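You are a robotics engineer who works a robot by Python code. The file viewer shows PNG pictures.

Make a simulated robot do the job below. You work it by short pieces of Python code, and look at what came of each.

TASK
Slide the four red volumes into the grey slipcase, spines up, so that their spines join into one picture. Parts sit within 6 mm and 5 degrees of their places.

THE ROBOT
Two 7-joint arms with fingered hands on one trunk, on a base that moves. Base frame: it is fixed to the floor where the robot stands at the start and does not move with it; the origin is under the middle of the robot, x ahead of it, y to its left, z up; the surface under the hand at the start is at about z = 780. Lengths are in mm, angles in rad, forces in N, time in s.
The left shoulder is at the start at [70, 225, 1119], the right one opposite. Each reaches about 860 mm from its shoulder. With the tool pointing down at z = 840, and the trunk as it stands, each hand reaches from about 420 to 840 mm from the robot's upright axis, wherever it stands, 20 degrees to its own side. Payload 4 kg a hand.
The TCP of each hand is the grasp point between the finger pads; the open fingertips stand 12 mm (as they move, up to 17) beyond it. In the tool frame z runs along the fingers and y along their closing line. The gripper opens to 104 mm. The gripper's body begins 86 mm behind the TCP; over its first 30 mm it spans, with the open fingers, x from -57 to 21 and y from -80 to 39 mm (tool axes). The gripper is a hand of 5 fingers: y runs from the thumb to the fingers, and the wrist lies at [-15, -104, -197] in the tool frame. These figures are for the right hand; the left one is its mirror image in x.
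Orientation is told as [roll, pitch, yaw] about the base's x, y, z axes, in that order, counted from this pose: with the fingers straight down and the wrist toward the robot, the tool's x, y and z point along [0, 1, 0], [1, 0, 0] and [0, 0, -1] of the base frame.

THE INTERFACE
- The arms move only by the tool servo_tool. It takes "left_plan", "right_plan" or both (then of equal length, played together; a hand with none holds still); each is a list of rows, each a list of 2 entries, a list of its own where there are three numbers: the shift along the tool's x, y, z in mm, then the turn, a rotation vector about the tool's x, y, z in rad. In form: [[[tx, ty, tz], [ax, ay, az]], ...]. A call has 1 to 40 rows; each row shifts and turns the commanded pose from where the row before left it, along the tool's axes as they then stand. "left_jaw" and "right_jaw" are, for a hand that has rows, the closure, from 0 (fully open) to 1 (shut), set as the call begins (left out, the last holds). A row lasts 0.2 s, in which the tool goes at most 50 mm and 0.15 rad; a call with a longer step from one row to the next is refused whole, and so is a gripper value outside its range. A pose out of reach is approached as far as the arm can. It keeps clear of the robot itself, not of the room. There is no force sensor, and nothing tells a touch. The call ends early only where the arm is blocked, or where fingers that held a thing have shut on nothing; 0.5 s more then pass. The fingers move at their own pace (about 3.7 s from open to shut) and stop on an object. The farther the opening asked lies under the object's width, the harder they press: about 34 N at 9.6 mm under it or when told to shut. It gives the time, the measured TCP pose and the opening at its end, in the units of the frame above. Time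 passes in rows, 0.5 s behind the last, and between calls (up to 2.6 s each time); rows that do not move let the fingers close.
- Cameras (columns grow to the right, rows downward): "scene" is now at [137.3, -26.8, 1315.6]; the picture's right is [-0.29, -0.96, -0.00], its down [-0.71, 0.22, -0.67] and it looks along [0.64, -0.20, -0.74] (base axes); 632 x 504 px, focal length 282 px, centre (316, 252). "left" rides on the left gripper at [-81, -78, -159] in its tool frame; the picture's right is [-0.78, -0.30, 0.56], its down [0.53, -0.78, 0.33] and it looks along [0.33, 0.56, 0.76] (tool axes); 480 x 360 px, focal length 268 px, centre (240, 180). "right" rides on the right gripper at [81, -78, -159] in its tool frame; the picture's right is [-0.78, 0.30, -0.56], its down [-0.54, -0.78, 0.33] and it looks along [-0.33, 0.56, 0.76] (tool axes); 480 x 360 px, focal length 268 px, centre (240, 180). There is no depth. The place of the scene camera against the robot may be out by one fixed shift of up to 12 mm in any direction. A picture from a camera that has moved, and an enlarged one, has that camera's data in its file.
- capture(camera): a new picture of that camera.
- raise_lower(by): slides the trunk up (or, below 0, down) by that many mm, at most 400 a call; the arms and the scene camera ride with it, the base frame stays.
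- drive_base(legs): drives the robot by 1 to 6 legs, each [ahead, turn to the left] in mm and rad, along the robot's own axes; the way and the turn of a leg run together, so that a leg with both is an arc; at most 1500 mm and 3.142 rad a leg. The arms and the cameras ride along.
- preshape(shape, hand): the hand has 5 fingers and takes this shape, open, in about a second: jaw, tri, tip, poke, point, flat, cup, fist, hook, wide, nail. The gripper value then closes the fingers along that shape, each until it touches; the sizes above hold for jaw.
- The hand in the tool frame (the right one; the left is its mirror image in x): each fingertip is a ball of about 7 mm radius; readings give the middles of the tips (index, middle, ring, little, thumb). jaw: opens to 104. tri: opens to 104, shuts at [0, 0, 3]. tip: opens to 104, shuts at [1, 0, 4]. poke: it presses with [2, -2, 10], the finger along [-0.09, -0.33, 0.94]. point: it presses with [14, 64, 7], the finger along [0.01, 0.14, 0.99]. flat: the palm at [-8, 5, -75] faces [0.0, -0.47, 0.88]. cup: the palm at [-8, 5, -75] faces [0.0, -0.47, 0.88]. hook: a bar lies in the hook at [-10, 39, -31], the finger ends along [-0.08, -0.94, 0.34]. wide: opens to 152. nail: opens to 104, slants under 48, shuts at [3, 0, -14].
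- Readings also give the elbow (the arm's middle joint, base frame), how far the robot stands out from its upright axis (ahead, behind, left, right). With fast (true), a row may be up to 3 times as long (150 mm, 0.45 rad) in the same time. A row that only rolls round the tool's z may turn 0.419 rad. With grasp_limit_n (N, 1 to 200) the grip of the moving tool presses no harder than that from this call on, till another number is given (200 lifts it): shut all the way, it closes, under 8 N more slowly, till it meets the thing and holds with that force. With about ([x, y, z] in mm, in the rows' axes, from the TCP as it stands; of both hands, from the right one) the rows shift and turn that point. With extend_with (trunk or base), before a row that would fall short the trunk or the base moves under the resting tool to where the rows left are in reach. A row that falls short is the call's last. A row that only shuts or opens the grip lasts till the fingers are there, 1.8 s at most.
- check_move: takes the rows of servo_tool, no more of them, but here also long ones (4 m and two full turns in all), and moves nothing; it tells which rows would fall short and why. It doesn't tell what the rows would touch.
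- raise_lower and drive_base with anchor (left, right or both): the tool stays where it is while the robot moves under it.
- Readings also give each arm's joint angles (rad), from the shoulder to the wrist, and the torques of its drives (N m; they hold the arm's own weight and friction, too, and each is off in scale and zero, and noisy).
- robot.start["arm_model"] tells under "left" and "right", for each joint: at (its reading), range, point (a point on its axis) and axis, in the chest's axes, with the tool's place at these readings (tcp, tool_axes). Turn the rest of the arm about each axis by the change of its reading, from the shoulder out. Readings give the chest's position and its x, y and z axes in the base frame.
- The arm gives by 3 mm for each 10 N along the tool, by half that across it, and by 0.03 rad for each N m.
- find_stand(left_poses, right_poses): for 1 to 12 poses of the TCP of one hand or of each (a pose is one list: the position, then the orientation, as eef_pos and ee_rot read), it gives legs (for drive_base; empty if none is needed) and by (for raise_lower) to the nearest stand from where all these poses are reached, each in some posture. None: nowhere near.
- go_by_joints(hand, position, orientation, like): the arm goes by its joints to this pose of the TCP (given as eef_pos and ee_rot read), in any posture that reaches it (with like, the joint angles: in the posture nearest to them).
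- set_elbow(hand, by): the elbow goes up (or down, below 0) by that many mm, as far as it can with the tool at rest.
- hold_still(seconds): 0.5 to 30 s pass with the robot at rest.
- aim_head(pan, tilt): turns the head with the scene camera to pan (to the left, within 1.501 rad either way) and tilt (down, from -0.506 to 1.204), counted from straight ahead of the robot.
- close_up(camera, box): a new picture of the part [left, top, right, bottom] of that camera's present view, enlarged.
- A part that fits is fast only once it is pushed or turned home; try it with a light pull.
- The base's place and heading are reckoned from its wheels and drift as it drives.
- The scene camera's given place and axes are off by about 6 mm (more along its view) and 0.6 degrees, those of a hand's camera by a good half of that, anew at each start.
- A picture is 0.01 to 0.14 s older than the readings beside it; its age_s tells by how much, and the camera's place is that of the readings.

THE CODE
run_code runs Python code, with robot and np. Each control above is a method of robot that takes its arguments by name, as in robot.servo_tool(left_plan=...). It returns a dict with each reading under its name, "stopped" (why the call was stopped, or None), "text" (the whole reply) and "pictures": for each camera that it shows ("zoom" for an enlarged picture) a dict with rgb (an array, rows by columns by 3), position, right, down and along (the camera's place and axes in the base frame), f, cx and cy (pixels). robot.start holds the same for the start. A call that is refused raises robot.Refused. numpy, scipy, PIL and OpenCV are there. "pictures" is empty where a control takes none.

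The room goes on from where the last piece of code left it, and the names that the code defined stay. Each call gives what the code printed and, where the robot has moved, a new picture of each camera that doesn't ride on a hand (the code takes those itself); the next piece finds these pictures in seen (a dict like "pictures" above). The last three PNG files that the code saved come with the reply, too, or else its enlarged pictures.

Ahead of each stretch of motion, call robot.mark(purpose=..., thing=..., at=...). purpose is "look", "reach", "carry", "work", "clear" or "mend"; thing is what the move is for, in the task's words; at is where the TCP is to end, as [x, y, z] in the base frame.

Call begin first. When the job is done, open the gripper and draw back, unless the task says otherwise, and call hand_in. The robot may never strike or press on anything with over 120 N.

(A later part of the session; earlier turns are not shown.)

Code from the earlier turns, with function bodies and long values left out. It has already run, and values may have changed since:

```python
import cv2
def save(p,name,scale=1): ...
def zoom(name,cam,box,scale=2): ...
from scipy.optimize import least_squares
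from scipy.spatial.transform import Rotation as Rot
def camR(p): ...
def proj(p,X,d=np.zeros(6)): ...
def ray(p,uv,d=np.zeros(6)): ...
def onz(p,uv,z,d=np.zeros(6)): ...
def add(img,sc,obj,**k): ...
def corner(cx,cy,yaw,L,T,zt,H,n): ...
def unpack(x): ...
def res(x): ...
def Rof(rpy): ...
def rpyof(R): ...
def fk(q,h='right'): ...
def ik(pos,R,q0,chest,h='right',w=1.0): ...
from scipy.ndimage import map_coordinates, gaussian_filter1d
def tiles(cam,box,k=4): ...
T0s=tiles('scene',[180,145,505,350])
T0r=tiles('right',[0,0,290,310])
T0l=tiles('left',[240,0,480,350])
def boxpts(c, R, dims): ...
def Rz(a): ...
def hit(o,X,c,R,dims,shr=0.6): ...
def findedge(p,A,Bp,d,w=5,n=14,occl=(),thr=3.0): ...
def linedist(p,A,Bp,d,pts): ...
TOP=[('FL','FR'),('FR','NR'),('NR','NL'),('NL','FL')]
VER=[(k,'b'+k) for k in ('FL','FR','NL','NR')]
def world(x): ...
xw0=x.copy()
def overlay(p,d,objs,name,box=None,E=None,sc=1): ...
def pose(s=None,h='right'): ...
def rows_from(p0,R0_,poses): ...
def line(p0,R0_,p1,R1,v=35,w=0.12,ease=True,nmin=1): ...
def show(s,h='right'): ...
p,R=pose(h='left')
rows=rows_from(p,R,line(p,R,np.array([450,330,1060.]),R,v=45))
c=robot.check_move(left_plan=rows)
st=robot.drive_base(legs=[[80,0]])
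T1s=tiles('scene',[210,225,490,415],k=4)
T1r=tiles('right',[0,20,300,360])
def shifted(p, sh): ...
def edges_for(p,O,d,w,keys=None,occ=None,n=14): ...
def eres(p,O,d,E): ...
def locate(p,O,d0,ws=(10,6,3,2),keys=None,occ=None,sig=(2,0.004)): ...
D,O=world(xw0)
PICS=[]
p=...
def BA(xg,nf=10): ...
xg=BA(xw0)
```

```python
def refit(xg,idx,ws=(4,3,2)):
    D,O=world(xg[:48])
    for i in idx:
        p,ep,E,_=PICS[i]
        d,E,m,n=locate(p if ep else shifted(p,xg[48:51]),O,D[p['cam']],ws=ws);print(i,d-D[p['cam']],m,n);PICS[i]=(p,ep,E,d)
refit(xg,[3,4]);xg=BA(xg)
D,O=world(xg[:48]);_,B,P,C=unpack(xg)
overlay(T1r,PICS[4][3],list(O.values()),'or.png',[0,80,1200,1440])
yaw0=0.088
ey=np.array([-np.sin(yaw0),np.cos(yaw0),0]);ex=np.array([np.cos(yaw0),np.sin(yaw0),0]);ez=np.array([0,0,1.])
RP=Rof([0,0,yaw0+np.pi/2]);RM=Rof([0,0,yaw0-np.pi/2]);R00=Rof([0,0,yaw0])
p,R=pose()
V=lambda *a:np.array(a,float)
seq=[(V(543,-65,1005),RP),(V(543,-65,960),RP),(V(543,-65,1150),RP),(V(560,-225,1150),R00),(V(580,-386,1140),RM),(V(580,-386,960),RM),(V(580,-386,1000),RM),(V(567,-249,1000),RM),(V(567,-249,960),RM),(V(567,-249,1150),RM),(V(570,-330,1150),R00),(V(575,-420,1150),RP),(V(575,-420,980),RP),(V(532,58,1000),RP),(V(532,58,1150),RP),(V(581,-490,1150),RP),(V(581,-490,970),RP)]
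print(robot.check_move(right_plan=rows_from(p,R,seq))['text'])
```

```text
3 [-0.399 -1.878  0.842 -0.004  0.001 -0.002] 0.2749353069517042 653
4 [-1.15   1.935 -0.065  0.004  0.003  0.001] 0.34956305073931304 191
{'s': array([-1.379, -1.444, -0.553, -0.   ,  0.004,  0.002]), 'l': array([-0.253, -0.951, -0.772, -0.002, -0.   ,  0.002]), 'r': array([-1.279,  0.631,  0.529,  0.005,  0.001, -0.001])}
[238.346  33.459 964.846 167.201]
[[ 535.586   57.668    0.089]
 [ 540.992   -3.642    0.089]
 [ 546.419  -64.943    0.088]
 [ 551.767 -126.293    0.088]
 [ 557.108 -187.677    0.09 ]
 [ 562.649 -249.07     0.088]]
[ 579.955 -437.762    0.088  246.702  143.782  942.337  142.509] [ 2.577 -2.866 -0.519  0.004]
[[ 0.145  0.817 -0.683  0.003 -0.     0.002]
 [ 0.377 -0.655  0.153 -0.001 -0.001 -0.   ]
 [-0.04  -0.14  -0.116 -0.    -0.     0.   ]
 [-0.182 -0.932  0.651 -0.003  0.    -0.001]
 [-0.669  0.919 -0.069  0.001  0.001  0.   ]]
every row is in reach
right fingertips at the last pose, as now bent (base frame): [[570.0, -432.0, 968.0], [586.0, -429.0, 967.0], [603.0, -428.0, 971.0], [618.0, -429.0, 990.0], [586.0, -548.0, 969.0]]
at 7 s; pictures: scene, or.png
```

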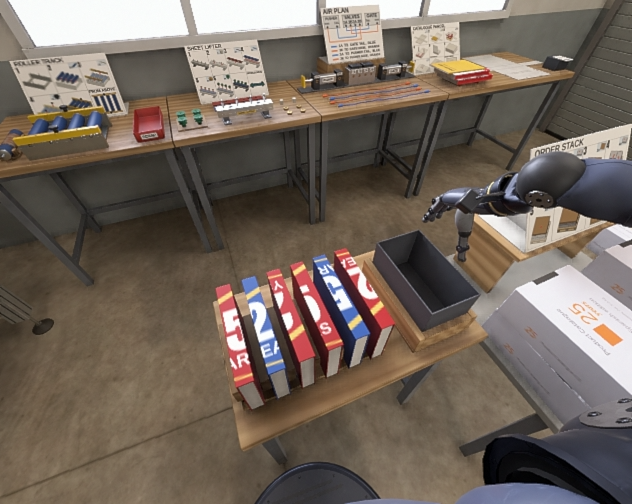

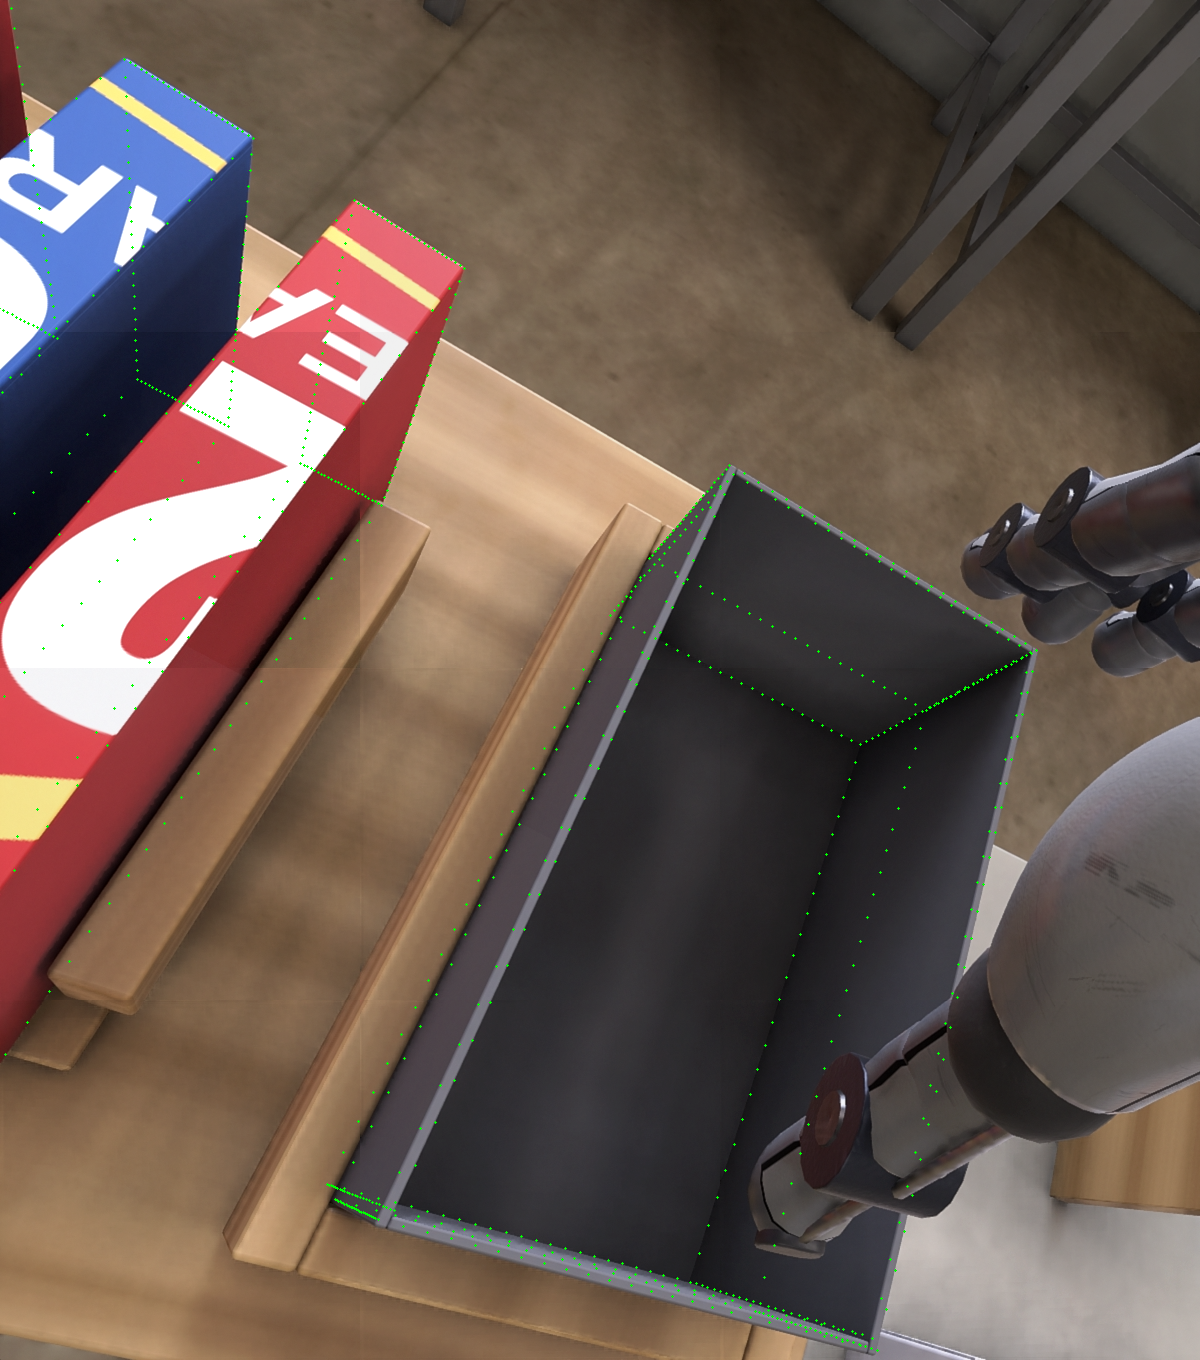

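```python
def findedge(p,A,Bp,d,w=5,n=14,occl=(),thr=3.0,inside=None,wts=None,t01=(0.08,0.92)):
    ts=np.linspace(*t01,n);X=A+ts[:,None]*(Bp-A)
    ok=((X-p['position'])@p['along']>20)
    for oc in occl: ok&=~hit(np.array(p['position']),X,*oc)
    uv=proj(p,X,d);uv2=proj(p,X+(Bp-A)*1e-3,d);out=[]
    if inside is not None: uv3=proj(p,X+inside*0.5,d)
    if 'fl' not in p: p['fl']=[p['rgb'][...,i].astype(np.float32) for i in range(3)]
    Hh,Ww=p['fl'][0].shape
    for i in range(n):
        u=uv[i]
        if not ok[i] or not(w+6<u[0]<Ww-w-6 and w+6<u[1]<Hh-w-6): continue
        if 'mask' in p and not p['mask'][int(u[1]),int(u[0])]: continue
        t=uv2[i]-u;t/=np.linalg.norm(t);nn=np.array([-t[1],t[0]])
        if inside is not None and (uv3[i]-u)@nn<0: nn=-nn
        s=np.arange(-w-3,w+3.01,0.25);al=np.arange(-4,4.1,1)
        G=u+s[:,None,None]*nn+al[None,:,None]*t-0.5
        pr=np.stack([map_coordinates(f,[G[...,1],G[...,0]],order=1).mean(1) for f in p['fl']],1)
        gr=gaussian_filter1d(pr,3,axis=0,order=1)*4
        g=np.linalg.norm(gr,axis=1) if inside is None else gr@wts
        g2=g[12:-12];j=g2.argmax()
        if j==0 or j==len(g2)-1 or g2[j]<thr: continue
        dl=0.5*(g2[j-1]-g2[j+1])/(g2[j-1]-2*g2[j]+g2[j+1])
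        out.append(u+nn*(s[12+j]+0.25*dl))
    return np.array(out).reshape(-1,2)
def edges_for(p,O,d,w,keys=None,occ=None,n=14):
    occ=occ if occ is not None else [O[k] for k in O if k!='ci'];E=[]
    for k in (keys or O):
        pts=boxpts(*O[k])
        if k=='c' and w>2: continue
        for a,b in (TOP if k=='ci' else TOP+VER):
            kw={}
            if k=='ci':
                ins=O[k][0]-(pts[a]+pts[b])/2;kw=dict(inside=ins/np.linalg.norm(ins),wts=-np.ones(3)/1.73)
            e=findedge(p,pts[a],pts[b],d,w=w,occl=occ,n=n,**kw)
            if len(e)>2:E.append((k,a,b,e))
    return E
for ws in ((14,10,6),(12,8,4),(10,6,3,2)):
    refit(xg,range(5),ws);xg=BA(xg)
refit(xg,range(5),(10,6,3,2))
D,O=world(xg[:48]);_,B,P,C=unpack(xg)
for p,ep,E,d in PICS:
    q=p if ep else shifted(p,xg[48:51])
    print(p['cam'],ep,[(e[0],e[1]+e[2],len(e[3]),round(float(np.median(eres(q,O,d,[e]))),1)) for e in E if e[0] in('c','ci')])
```

```text
0 [-2.7   -3.658 -0.261 -0.004  0.003  0.003] 0.6995349265990853 547
1 [ 0.617 -0.851  0.893 -0.001 -0.002  0.001] 0.43748720461712765 179
2 [ 0.006 -0.136 -0.058 -0.    -0.     0.   ] 0.27494716416392606 249
3 [-1.162 -3.403  0.003 -0.006  0.002 -0.001] 0.4901737823326471 551
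4 [-1.007  1.056 -0.56   0.001  0.002  0.001] 0.4845574993963737 135
{'s': array([-2.34 , -6.154, -1.999, -0.008,  0.003,  0.003]), 'l': array([-0.51 , -0.798, -0.793, -0.004, -0.003,  0.003]), 'r': array([-1.445,  1.265,  1.069,  0.007, -0.001,  0.001])}
[239.164  33.208 964.311 167.775]
[[ 536.82    59.577    0.091]
 [ 542.262   -1.982    0.091]
 [ 547.339  -63.469    0.092]
 [ 552.512 -125.048    0.093]
 [ 557.86  -186.479    0.093]
 [ 563.162 -247.955    0.091]]
[  580.499  -436.599     0.087 -3711.884 -3814.448   941.63    142.998] [-1976.465    -1.892    -0.183     0.003]
[[-0.368  0.403 -0.592  0.001  0.     0.001]
 [ 0.338  0.095  0.653  0.001 -0.002 -0.001]
 [-0.079 -0.12  -0.119 -0.    -0.     0.   ]
 [ 0.299 -0.561  0.508 -0.001 -0.    -0.001]
 [-0.638  0.077 -0.396 -0.     0.001  0.001]]
0 [-1.123 -0.209 -0.356  0.     0.002  0.001] 0.3428343212465954 377
1 [ 1.04   0.71   1.385  0.003 -0.004 -0.   ] 0.48099279935243544 140
2 [-0.114 -0.713 -0.319 -0.002 -0.001  0.001] 0.4366947636849332 184
3 [ 0.916  0.835  1.1    0.001 -0.001 -0.001] 0.2234093682527032 391
4 [-0.735  1.499 -0.6    0.003  0.001  0.002] 0.4281149342350261 105
{'s': array([-5.517, -3.985, -2.109, -0.005,  0.009,  0.002]), 'l': array([-0.707,  0.695, -0.299, -0.001,  0.   ,  0.003]), 'r': array([ 0.532,  0.982,  1.577,  0.004, -0.002, -0.002])}
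[240.163  33.735 962.296 168.476]
[[ 538.079   59.356    0.085]
 [ 543.312   -2.343    0.084]
 [ 548.585  -64.077    0.085]
 [ 553.873 -125.978    0.085]
 [ 559.218 -187.824    0.087]
 [ 564.551 -249.748    0.087]]
[  581.522  -439.92      0.087 -5430.283 -5532.728   940.352   143.595] [-2836.194    -1.205    -0.42      0.002]
[[-0.217 -0.044 -0.62  -0.     0.001  0.001]
 [ 0.401  0.093  0.368  0.001 -0.002 -0.001]
 [-0.108  0.106 -0.047 -0.     0.     0.   ]
 [ 0.116 -0.036  0.527  0.    -0.001 -0.001]
 [-0.294  0.049 -0.138 -0.     0.001  0.001]]
0 [-0.394 -0.186 -0.62  -0.001  0.001  0.001] 0.144980913009789 384
1 [ 1.356 -0.888 -0.061 -0.002 -0.004 -0.003] 0.22243681653048952 136
2 [-0.147  0.09  -0.049 -0.     0.     0.   ] 0.09948511644381597 187
3 [-0.076 -0.396  0.734 -0.    -0.    -0.001] 0.14091316471282767 376
4 [-1.285  1.184 -0.461  0.002  0.004  0.002] 0.28663088872839637 102
{'s': array([-5.59 , -3.654, -2.032, -0.005,  0.01 ,  0.002]), 'l': array([-0.437,  0.863, -0.247, -0.001,  0.   ,  0.003]), 'r': array([ 0.665,  0.665,  1.338,  0.002, -0.002, -0.003])}
[240.186  33.774 961.915 168.492]
[[ 537.66    59.417    0.084]
 [ 542.867   -2.316    0.084]
 [ 548.121  -64.048    0.085]
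 [ 553.381 -125.926    0.085]
 [ 558.64  -187.78     0.087]
 [ 563.988 -249.733    0.086]]
[  581.139  -440.033     0.087 -1920.327 -2022.955   939.806   143.609] [-1081.258    -1.352    -0.271     0.002]
[[-0.103 -0.009 -0.618 -0.     0.001  0.001]
 [ 0.636 -0.157  0.044  0.    -0.002 -0.002]
 [-0.069  0.128 -0.039 -0.     0.     0.   ]
 [ 0.006 -0.067  0.529  0.    -0.    -0.001]
 [-0.457  0.269  0.136  0.     0.001  0.001]]
0 [-0.233 -0.028 -0.637 -0.     0.001  0.001] 0.1595212993230355 384
1 [ 1.172 -0.585 -0.097 -0.001 -0.003 -0.003] 0.23569372290404544 139
2 [-0.093  0.087 -0.044 -0.     0.     0.   ] 0.07477317757417268 187
3 [ 0.02  -0.066  0.574  0.    -0.    -0.001] 0.13033691199510145 375
4 [-1.345  1.413 -0.089  0.003  0.004  0.002] 0.28226328654274724 102
s 0 [('ci', 'FLFR', 14, 0.2), ('ci', 'FRNR', 14, 0.2), ('ci', 'NRNL', 14, 0.6), ('ci', 'NLFL', 14, 0.1)]
r 0 [('ci', 'FLFR', 13, -0.6), ('ci', 'FRNR', 8, 0.6), ('ci', 'NRNL', 12, -0.6), ('ci', 'NLFL', 14, -0.4)]
l 0 []
s 1 [('ci', 'FLFR', 14, -0.1), ('ci', 'FRNR', 14, 0.2), ('ci', 'NRNL', 14, -0.6), ('ci', 'NLFL', 14, 0.0)]
r 1 [('ci', 'FLFR', 14, 0.2), ('ci', 'FRNR', 10, -0.4), ('ci', 'NRNL', 9, 0.5), ('ci', 'NLFL', 14, 0.2)]
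at 7 s; pictures: none, as the robot has not moved
```

```python
xg[43]=xg[43]-2*xg[47]+5.4;xg[44]=xg[44]-2*xg[47]+5.4;xg[47]=2.7
D,O=world(xg[:48]);_,B,P,C=unpack(xg)
def go(poses,jaw=None,**k):
    global st,cmd
    rows=rows_from(*cmd,poses)
    kw=dict(right_plan=rows,**k)
    if jaw is not None: kw['right_jaw']=jaw
    st=robot.servo_tool(**kw);cmd=poses[-1]
    p,R=pose()
    print('cmd',cmd[0],'meas-cmd',p-cmd[0],'rot err',Rot.from_matrix(R@cmd[1].T).as_rotvec())
    if st['stopped']: print(st['text'])
    return st
cmd=pose()
tg=np.r_[P[2][:2],1000]-4*ex
robot.mark(purpose='reach',thing='red volume with the Y',at=[float(tg[0]),float(tg[1]),958])
go(line(*cmd,tg,RP,v=42,w=0.14),jaw=0.54);show(st)
T2r=tiles('right',[0,0,480,360]);save(T2r,'r.png',0.6)
a=robot.close_up(camera='scene',box=[220,220,378,346])['pictures']['zoom'];save(a,'s.png',1.5)
```

```text
cmd [ 544.137  -64.399 1000.   ] meas-cmd [-0.237  1.599  2.6  ] rot err [ 0.005 -0.001  0.   ]
stopped None t 11.0
  right_eef_pos [543.9, -62.8, 1002.6]
  right_ee_rot [-0.001, -0.005, 1.659]
  right_grip_width 47.7
  right_fingertips [[5.7, 31.8, 3.4], [-11.3, 30.6, 4.5], [-28.1, 31.9, 0.3], [-43.0, 33.1, -11.5], [0.1, -31.7, 2.8]]
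  right_joint angles [0.778, 0.545, -0.853, 1.758, 1.393, -1.396, -0.763]
  right_joint torques [11.87, 2.48, 6.48, 2.76, 0.66, 1.04, 0.17]
  right_elbow [361.0, -383.4, 1117.6]
  chest position [78.3, -0.6, 1317.0]
  robot x, y, heading [81.8, -0.9, 0.001]
at 11 s; pictures: scene, r.png, s.png
```

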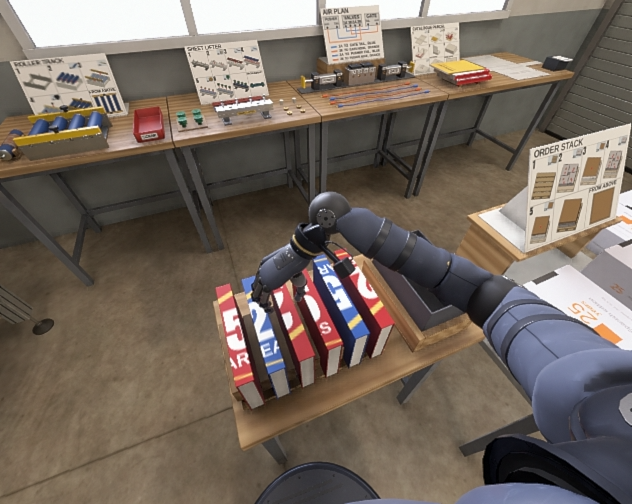

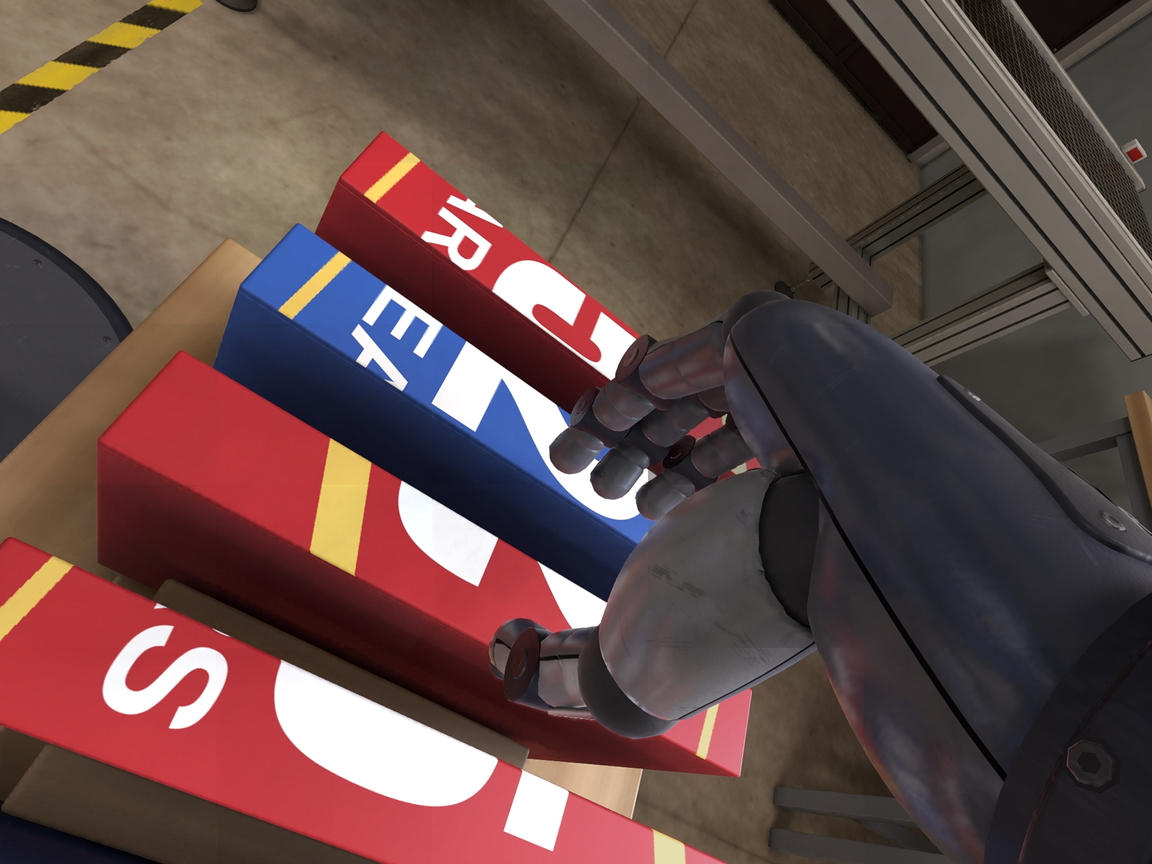

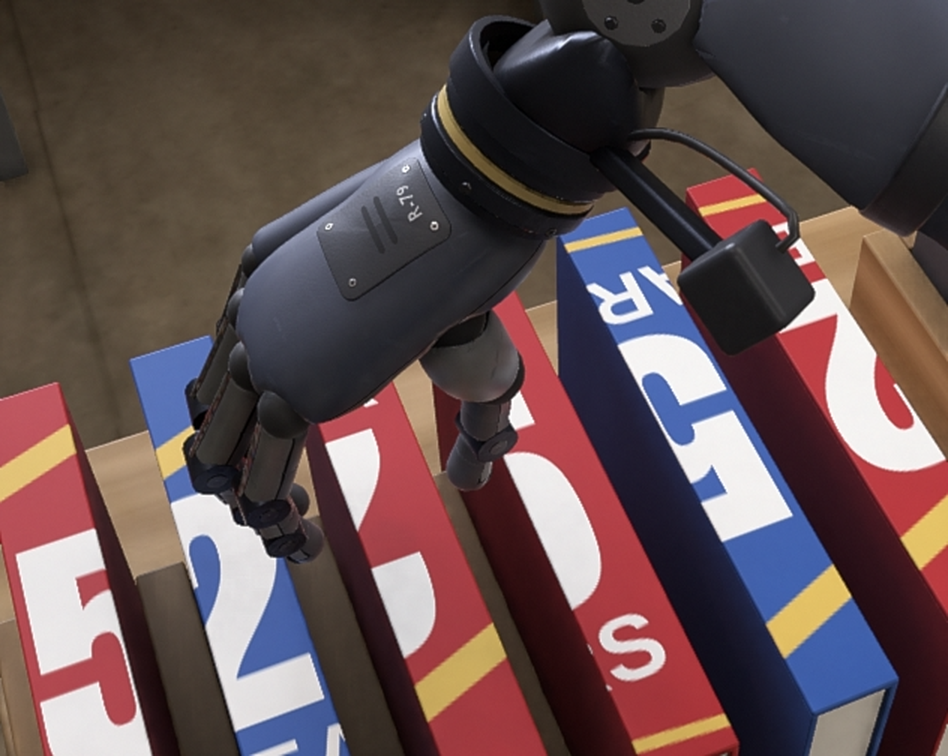

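```python
PICS.append((T2r,1,None,None));refit(xg,[5],(30,20,10,6,3));refit(xg,range(5),(10,6,3))
def BA(xg,nf=10,verbose=True):
    xg=np.r_[xg,np.zeros(51+6*len(PICS)-len(xg))]
    def f(xg):
        D,O=world(xg[:48]);sh=xg[48:51];r=[]
        for i,(p,ep,E,_) in enumerate(PICS):
            n=xg[51+6*i:57+6*i];E=[e for e in E if e[2][0]!='b']
            r+=[eres(p if ep else shifted(p,sh),O,D[p['cam']]+n,E)/1.0,n[:3]/0.8,n[3:]/0.002]
        r+=[D['s'][:3]/5,D['s'][3:]/0.007,D['l'][:3]/2,D['l'][3:]/0.004,D['r'][:3]/2,D['r'][3:]/0.004,sh/[3,3,0.005]]
        L=xg[18]
        r+=[[(xg[21]-167.66*L/239)/0.3,(xg[46]-142.9*L/239)/1,(xg[47]-2.7)/0.1]]
        return np.concatenate(r)
    s=least_squares(f,xg,x_scale='jac',loss='soft_l1',max_nfev=nf)
    D,B,P,C=unpack(s.x);print(D);print(B);print(P);print(C,s.x[47:51]);print(s.x[51:].reshape(-1,6))
    return s.x
xg=BA(xg)
D,O=world(xg[:48]);_,B,P,C=unpack(xg)
d=D['r']+xg[51+30:57+30]
overlay(T2r,d,[O[i] for i in range(5)],'or.png',sc=0.7)
p,R=pose()
print('book top centre in tool',(O[2][0]-p)@R)
for t in st['right_fingertips']: print(t,proj(T2r,p+R@np.array(t),D['r'])*0.6)
def on_toolx(pic,uv,xt):
    c,v=ray(pic,uv,D['r']);c=(c-p)@R;v=v@R;return c+v*(xt-c[0])/v[0]
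for n,uv,xt in (('tip',(572,451),5.7),('dip',(583,405),14.5),('pip',(632,355),17),('thumb ip',(521,664),9)): print(n,on_toolx(T2r,np.array(uv)/0.6,xt))
```

```text
5 [ 3.5   -1.052  4.648  0.     0.003  0.001] 0.19153243400330666 169
0 [ 0.508 -0.409 -1.043 -0.001 -0.     0.001] 0.26952125303909114 563
1 [ 0.367 -0.55  -0.366 -0.001 -0.001 -0.002] 0.42115718838073235 190
2 [-0.058 -0.148 -0.061 -0.001 -0.     0.   ] 0.19688987155279847 247
3 [ 0.874 -0.453  0.208 -0.    -0.002 -0.001] 0.27157063039764395 562
4 [-1.775  0.688 -0.036  0.001  0.005  0.002] 0.39333606958791734 131
{'s': array([-5.59 , -3.652, -2.045, -0.005,  0.01 ,  0.002]), 'l': array([-0.439,  0.865, -0.247, -0.001,  0.   ,  0.003]), 'r': array([ 0.649,  0.696,  1.331,  0.002, -0.002, -0.003])}
[240.192  33.775 961.934 168.493]
[[ 537.65    59.43     0.084]
 [ 542.861   -2.299    0.084]
 [ 548.12   -64.025    0.085]
 [ 553.374 -125.884    0.084]
 [ 558.638 -187.782    0.087]
 [ 563.985 -249.734    0.086]]
[ 581.131 -440.031    0.087  247.596  144.953  939.799  143.61 ] [ 2.7   -1.351 -0.27   0.002]
[[-0.103 -0.009 -0.623 -0.     0.001  0.001]
 [ 0.641 -0.162  0.041  0.    -0.002 -0.002]
 [-0.071  0.13  -0.039 -0.     0.     0.   ]
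 [ 0.008 -0.061  0.507  0.    -0.    -0.001]
 [-0.455  0.261  0.136  0.     0.001  0.001]
 [ 4.654 -1.875  2.426  0.002  0.008 -0.   ]]
book top centre in tool [-4.055 -1.795 40.661]
[5.7, 31.8, 3.4] [[581.927 460.519]]
[-11.3, 30.6, 4.5] [[618.733 491.353]]
[-28.1, 31.9, 0.3] [[665.126 510.288]]
[-43.0, 33.1, -11.5] [[722.565 521.089]]
[0.1, -31.7, 2.8] [[529.746 659.87 ]]
tip [ 5.7   39.631 13.477]
dip [14.5   46.699 -1.507]
pip [ 17.     51.639 -28.003]
thumb ip [  9.    -37.487 -11.071]
at 11 s; pictures: or.png
```

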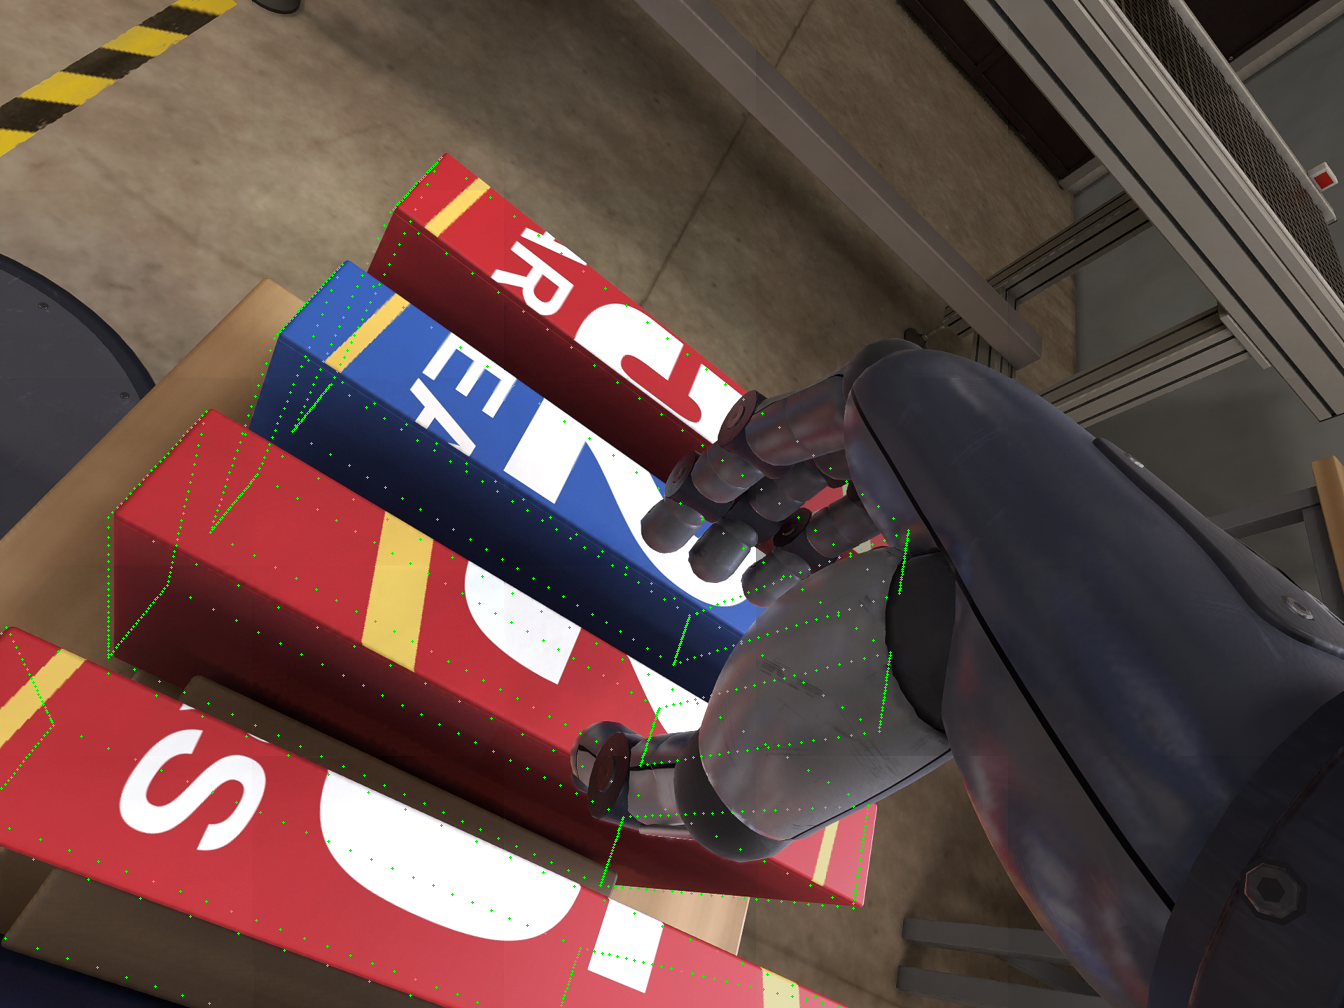

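```python
def gn(f,x,steps,it=8):
    # f returns (robust residuals, plain residuals)
    x=np.array(x,float)
    for _ in range(it):
        a,b=f(x);r=np.r_[a,b];w=np.r_[(1+a**2)**-0.5,np.ones(len(b))]
        J=np.stack([(np.concatenate(f(x+np.eye(len(x))[i]*steps[i]))-r) for i in range(len(x))],1)
        dx=np.linalg.lstsq(J*w[:,None],-r*w,rcond=1e-9)[0]*steps;x+=dx
    Jw=J*w[:,None]/steps
    return x,np.linalg.pinv(Jw.T@Jw,rcond=1e-14),a
S6=[.01,.01,.01,1e-5,1e-5,1e-5]
def locate(p,O,d0,ws=(10,6,3,2),keys=None,occ=None,sig=(3,0.006)):
    d=d0.copy()
    for w in ws:
        E=[e for e in edges_for(p,O,d,w,keys,occ) if e[2][0]!='b']
        d,cv,r=gn(lambda d:(eres(p,O,d,E)/max(0.7,w/4),np.r_[(d-d0)[:3]/sig[0],(d-d0)[3:]/sig[1]]),d,np.array(S6),5)
    r=eres(p,O,d,E)
    return d,E,np.median(np.abs(r)),len(r)
pT2,RT2=pose();tipsT2=np.array(st['right_fingertips'])
def BA(xg,it=8):
    xg=np.r_[xg,np.zeros(51+6*len(PICS)-len(xg))]
    def f(xg):
        D,O=world(xg[:48]);sh=xg[48:51];r=[];q=[]
        for i,(p,ep,E,_) in enumerate(PICS):
            n=xg[51+6*i:57+6*i]
            q+=[eres(p if ep else shifted(p,sh),O,D[p['cam']]+n,E)/1.0];r+=[n[:3]/0.9,n[3:]/0.002]
        r+=[D['s'][:3]/5,D['s'][3:]/0.007,D['l'][:3]/2,D['l'][3:]/0.004,D['r'][:3]/2,D['r'][3:]/0.004,sh/[3,3,0.005]]
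        L=xg[18]
        r+=[[(xg[21]-167.66*L/239)/0.3,(xg[46]-142.9*L/239)/1,(xg[47]-2.7)/0.3]]
        return np.concatenate(q),np.concatenate(r)
    steps=np.r_[S6*3,[.01]*4,[.01,.01,1e-5]*6,.01,.01,1e-5,[.01]*5,.01,.01,1e-5,S6*len(PICS)]
    x,cv,r=gn(f,xg,steps,it)
    D,B,P,C=unpack(x);print(D);print(B);print(P);print(C,x[47:51]);print(x[51:].reshape(-1,6));print('med',np.median(np.abs(r)),'sd r',np.sqrt(np.diag(cv))[12:22])
    return x
for _ in range(2):
    refit(xg,[5],(30,20,10,6,3));refit(xg,range(5),(10,6,3,2));xg=BA(xg)
D,O=world(xg[:48]);_,B,P,C=unpack(xg)
def campose(p,d):
    R0_=camR(p);return np.array(p['position'])+R0_@d[:3],R0_@Rot.from_rotvec(d[3:]).as_matrix()
def true_tool(pic,d,p,R):
    c0,R0_=campose(pic,D['r']);c1,R1=campose(pic,d);M=R1@R0_.T
    return c1+M@(p-c0),M@R
pt,Rt=true_tool(T2r,xg[81:87]+D['r'],*pose());print(pt,rpyof(Rt),(O[2][0]-pt)@Rt)
overlay(T2r,xg[81:87]+D['r'],[O[i] for i in range(5)],'or.png',sc=0.7)
im=T2r['rgb'].copy()
for t in st['right_fingertips']:
    X=p+R@np.array(t);u=proj(T2r,X,D['r'])[0];rr=7*T2r['f']/((X-T2r['position'])@T2r['along']);cv2.circle(im,(int(u[0]),int(u[1])),int(rr),(0,255,0),1)
save(im[500:1250,750:1350],'tips.png',1.4)
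```

```text
5 [ 2.56  -0.967  4.691  0.001  0.006  0.001] 0.15041824134027593 131
0 [-0.609  0.187 -0.541  0.     0.002  0.002] 0.16271538170370548 432
1 [ 1.614 -0.691 -0.01  -0.001 -0.004 -0.003] 0.2614000574651527 188
2 [-0.089  0.145 -0.061 -0.     0.     0.   ] 0.08159641387783267 187
3 [-0.144  0.16   0.638  0.    -0.    -0.001] 0.16495162299025878 411
4 [-1.228  1.876 -0.023  0.004  0.003  0.003] 0.27516654176451993 147
{'s': array([-2.368, -4.323, -1.248, -0.005,  0.009,  0.001]), 'l': array([ 1.331, -0.459, -1.38 , -0.001,  0.   ,  0.002]), 'r': array([ 2.744,  1.939,  2.603,  0.003, -0.001, -0.003])}
[239.892  33.777 962.533 168.286]
[[ 537.233   55.885    0.086]
 [ 542.539   -5.775    0.085]
 [ 547.878  -67.432    0.086]
 [ 553.264 -129.259    0.086]
 [ 558.623 -191.021    0.088]
 [ 564.088 -252.882    0.088]]
[ 581.451 -442.817    0.089  247.391  144.825  940.592  143.433] [ 2.743 -1.203 -0.836  0.002]
[[-0.452 -0.041 -0.741 -0.     0.001  0.002]
 [ 0.948 -0.495 -0.53  -0.001 -0.003 -0.003]
 [ 0.27  -0.093 -0.28  -0.     0.     0.   ]
 [ 0.376 -0.1    0.7   -0.    -0.001 -0.002]
 [-0.517  0.776 -0.024  0.001  0.001  0.001]
 [ 0.125  0.111  1.081  0.     0.002  0.001]]
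med 0.16352460740529295 sd r [1.117 0.94  1.26  0.002 0.002 0.002 1.137 0.16  1.95  0.852]
5 [-0.15   0.163  1.079  0.001  0.003  0.001] 0.08714693915273841 132
0 [-0.569 -0.001 -0.682 -0.     0.002  0.002] 0.17749015152821812 433
1 [ 1.377 -0.667 -0.49  -0.001 -0.004 -0.003] 0.17712343036617995 188
2 [ 0.267 -0.143 -0.294 -0.     0.     0.001] 0.07496687472200847 187
3 [ 0.416 -0.1    0.732 -0.    -0.001 -0.002] 0.15118353601266143 416
4 [-0.77   1.44  -0.014  0.003  0.002  0.002] 0.21641614456453162 150
{'s': array([-2.315, -4.326, -1.266, -0.005,  0.009,  0.001]), 'l': array([ 1.33 , -0.488, -1.382, -0.001,  0.   ,  0.002]), 'r': array([ 2.752,  1.943,  2.626,  0.003, -0.001, -0.003])}
[239.928  33.78  962.524 168.311]
[[ 537.263   55.909    0.086]
 [ 542.566   -5.761    0.085]
 [ 547.9    -67.426    0.086]
 [ 553.283 -129.26     0.086]
 [ 558.639 -191.025    0.088]
 [ 564.098 -252.884    0.088]]
[ 581.442 -442.809    0.089  247.433  144.804  940.595  143.455] [ 2.736 -1.255 -0.821  0.002]
[[-0.453 -0.042 -0.708 -0.     0.001  0.002]
 [ 0.908 -0.463 -0.521 -0.001 -0.003 -0.003]
 [ 0.269 -0.099 -0.28  -0.     0.     0.   ]
 [ 0.378 -0.098  0.667 -0.    -0.001 -0.002]
 [-0.504  0.765  0.003  0.001  0.001  0.001]
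 [ 0.154  0.091  1.05   0.     0.002  0.001]]
med 0.16079801560784546 sd r [1.116 0.94  1.26  0.002 0.002 0.002 1.136 0.16  1.95  0.851]
[ 544.599  -62.028 1002.055] [-0.002 -0.007  1.658] [-2.741 -5.923 39.499]
at 11 s; pictures: or.png, tips.png
```

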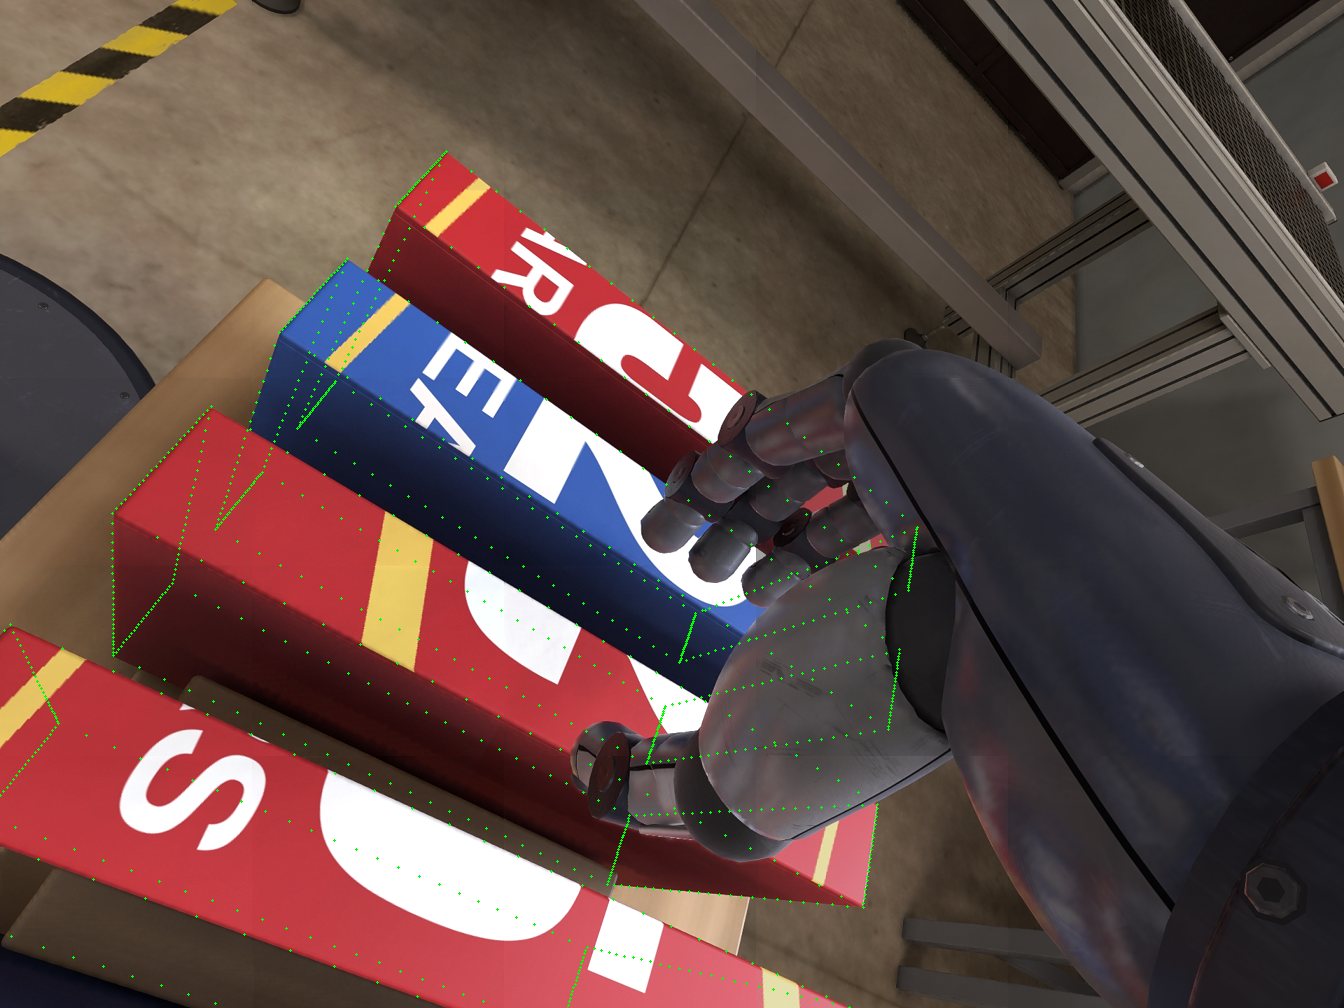

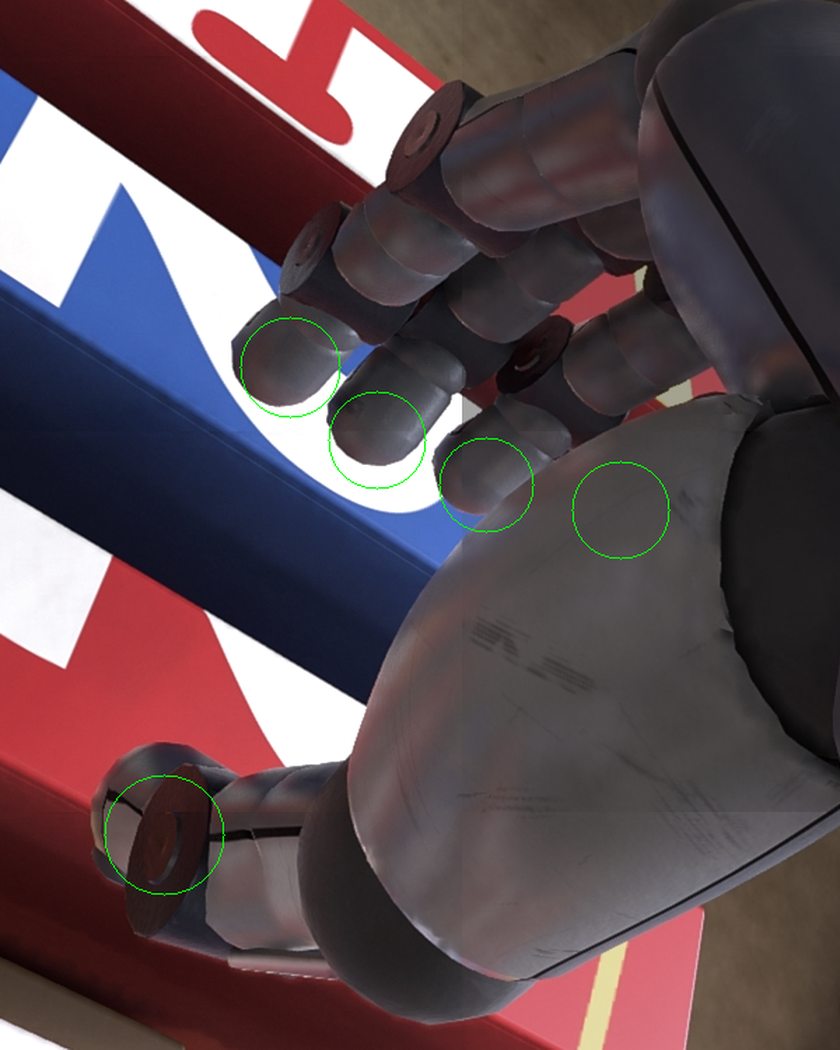

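```python
print((T2r['position']-p)@R, (T0r['position']-pose(robot.start)[0])@pose(robot.start)[1],(T1r['position']-V(535.4,-408.3,1103.4))@Rof([0,.002,.002]))
print(R.T@camR(T2r));print(pose(robot.start)[1].T@camR(T0r))
T2s=tiles('scene',[210,225,400,415],k=4)
ds,E,m,n=locate(T2s,O,D['s'],keys=range(6));print(ds-D['s'],m,n)
dr=xg[81:87]+D['r']
def tri(rs):
    A=sum(np.eye(3)-np.outer(v,v) for c,v in rs);b=sum((np.eye(3)-np.outer(v,v))@c for c,v in rs);X=np.linalg.solve(A,b)
    return X,[round(float(np.linalg.norm(np.cross(X-c,v))),2) for c,v in rs]
for n_,us,ur in (('index',(304,543),(282,357)),('thumb',(468,470),(160,812)),('dip',(284,545),(309,250)),('pip',(266,514),(420,133)),('thumb ip',(497,445),(158,848))):
    X,e=tri([ray(a,np.array(us)/1.5,ds),ray(T2r,np.array(ur)/1.4+[750,500],dr)]);print(n_,'tool',(X-p)@R,'book',(X-O[2][0])@O[2][1],e)
im=cv2.resize(a['rgb'],None,fx=3,fy=3,interpolation=cv2.INTER_CUBIC)
for t in st['right_fingertips']:
    X=p+R@np.array(t);u=proj(a,X,ds)[0]*3;rr=3*7*a['f']/((X-a['position'])@a['along']);cv2.circle(im,(int(u[0]),int(u[1])),int(rr),(0,255,0),1)
save((255*(im[700:1200,300:1150]/255.)**0.6).astype(np.uint8),'tips.png',1.4)
```

```text
[  81.732  -77.208 -156.57 ] [  82.154  -76.736 -158.4  ] [  82.657  -78.952 -158.642]
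[[-0.776 -0.535 -0.334]
 [ 0.296 -0.776  0.557]
 [-0.557  0.333  0.761]]
[[-0.776 -0.533 -0.337]
 [ 0.294 -0.778  0.555]
 [-0.558  0.331  0.761]]
[ 1.432  0.408 -0.235  0.    -0.002 -0.   ] 0.1091616431726834 270
index tool [ 6.233 33.632  4.44 ] book [-9.885 38.595 35.798] [0.18, 0.18]
thumb tool [  0.714 -28.961   2.979] book [ -4.239 -23.994  36.952] [0.34, 0.34]
dip tool [13.611 40.881 -9.495] book [-17.291  45.759  49.762] [0.8, 0.8]
pip tool [ 16.591  44.502 -35.461] book [-20.305  49.243  75.743] [1.09, 1.09]
thumb ip tool [  8.791 -38.032 -17.924] book [-12.318 -33.185  57.801] [1.16, 1.16]
at 11 s; pictures: tips.png
```

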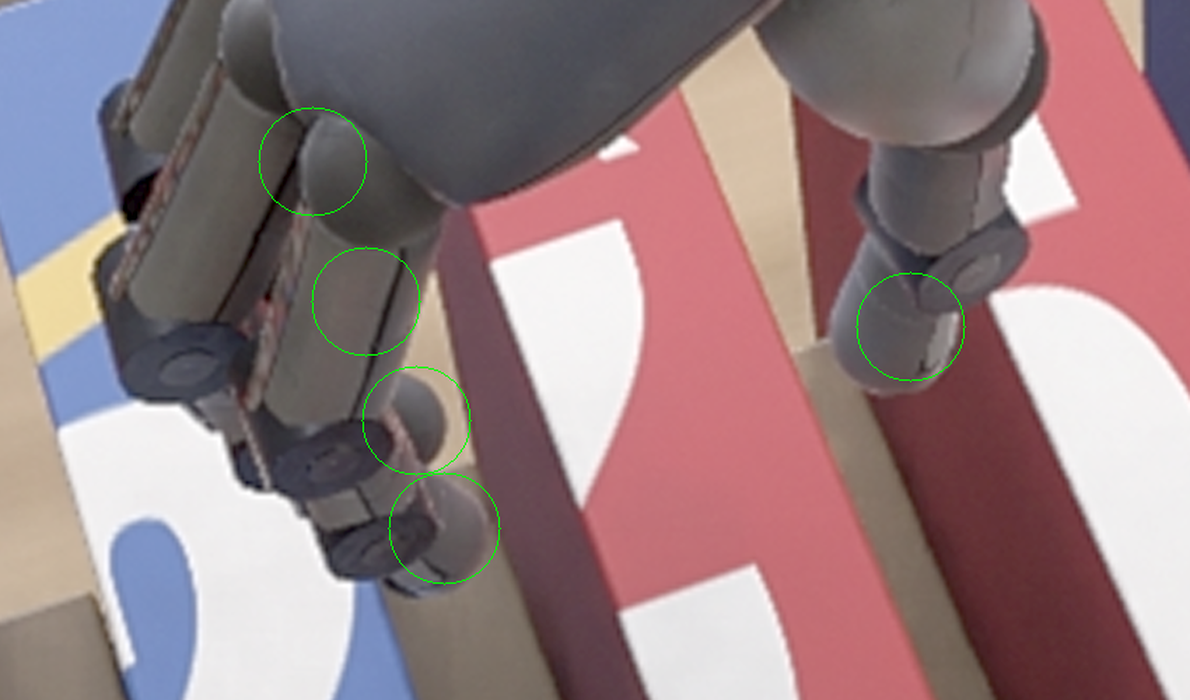

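```python
p0,R0c=cmd
Rg=Rot.from_rotvec([-0.005,0.001,-0.002]).as_matrix()@R0c
ps=[(p0-3*ey-5*ez,R0c),(p0-6.5*ey-13*ez,Rg),(p0-7.3*ey-23*ez,Rg),(p0-7.3*ey-34*ez,Rg),(p0-7.3*ey-43*ez,Rg),(p0-7.3*ey-49*ez,Rg)]
go(ps,jaw=0.60);show(st)
def look(name='r.png',box=(0,0,480,360)):
    t=tiles('right',list(box));save(t,name,0.6);return t
T3r=look()
d,E,m,n=locate(T3r,O,D['r'],ws=(30,20,10,6,3),keys=range(5));pt,Rt=true_tool(T3r,d,*pose());print(m,n,pt,rpyof(Rt),(O[2][0]-pt)@Rt)
```

```text
cmd [544.778 -71.671 951.   ] meas-cmd [0.022 0.171 2.4  ] rot err [0.001 0.003 0.002]
stopped None t 12.7
  right_eef_pos [544.8, -71.5, 953.4]
  right_ee_rot [0.004, 0.004, 1.659]
  right_grip_width 40.7
  right_fingertips [[6.0, 26.4, 4.2], [-10.9, 27.1, 1.8], [-26.4, 28.5, 0.0], [-42.6, 30.2, -12.2], [0.4, -28.1, 3.0]]
  right_joint angles [0.709, 0.55, -0.878, 1.691, 1.358, -1.33, -0.859]
  right_joint torques [11.51, 2.23, 5.98, 2.88, 0.82, 1.04, 0.13]
  right_elbow [347.6, -383.5, 1103.5]
  chest position [78.5, -0.3, 1317.0]
  robot x, y, heading [81.8, -0.9, 0.001]
0.30347009775280753 100 [543.409 -69.838 952.123] [ 0.003 -0.     1.657] [ -4.654   2.017 -10.413]
at 13 s; pictures: scene, r.png
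```

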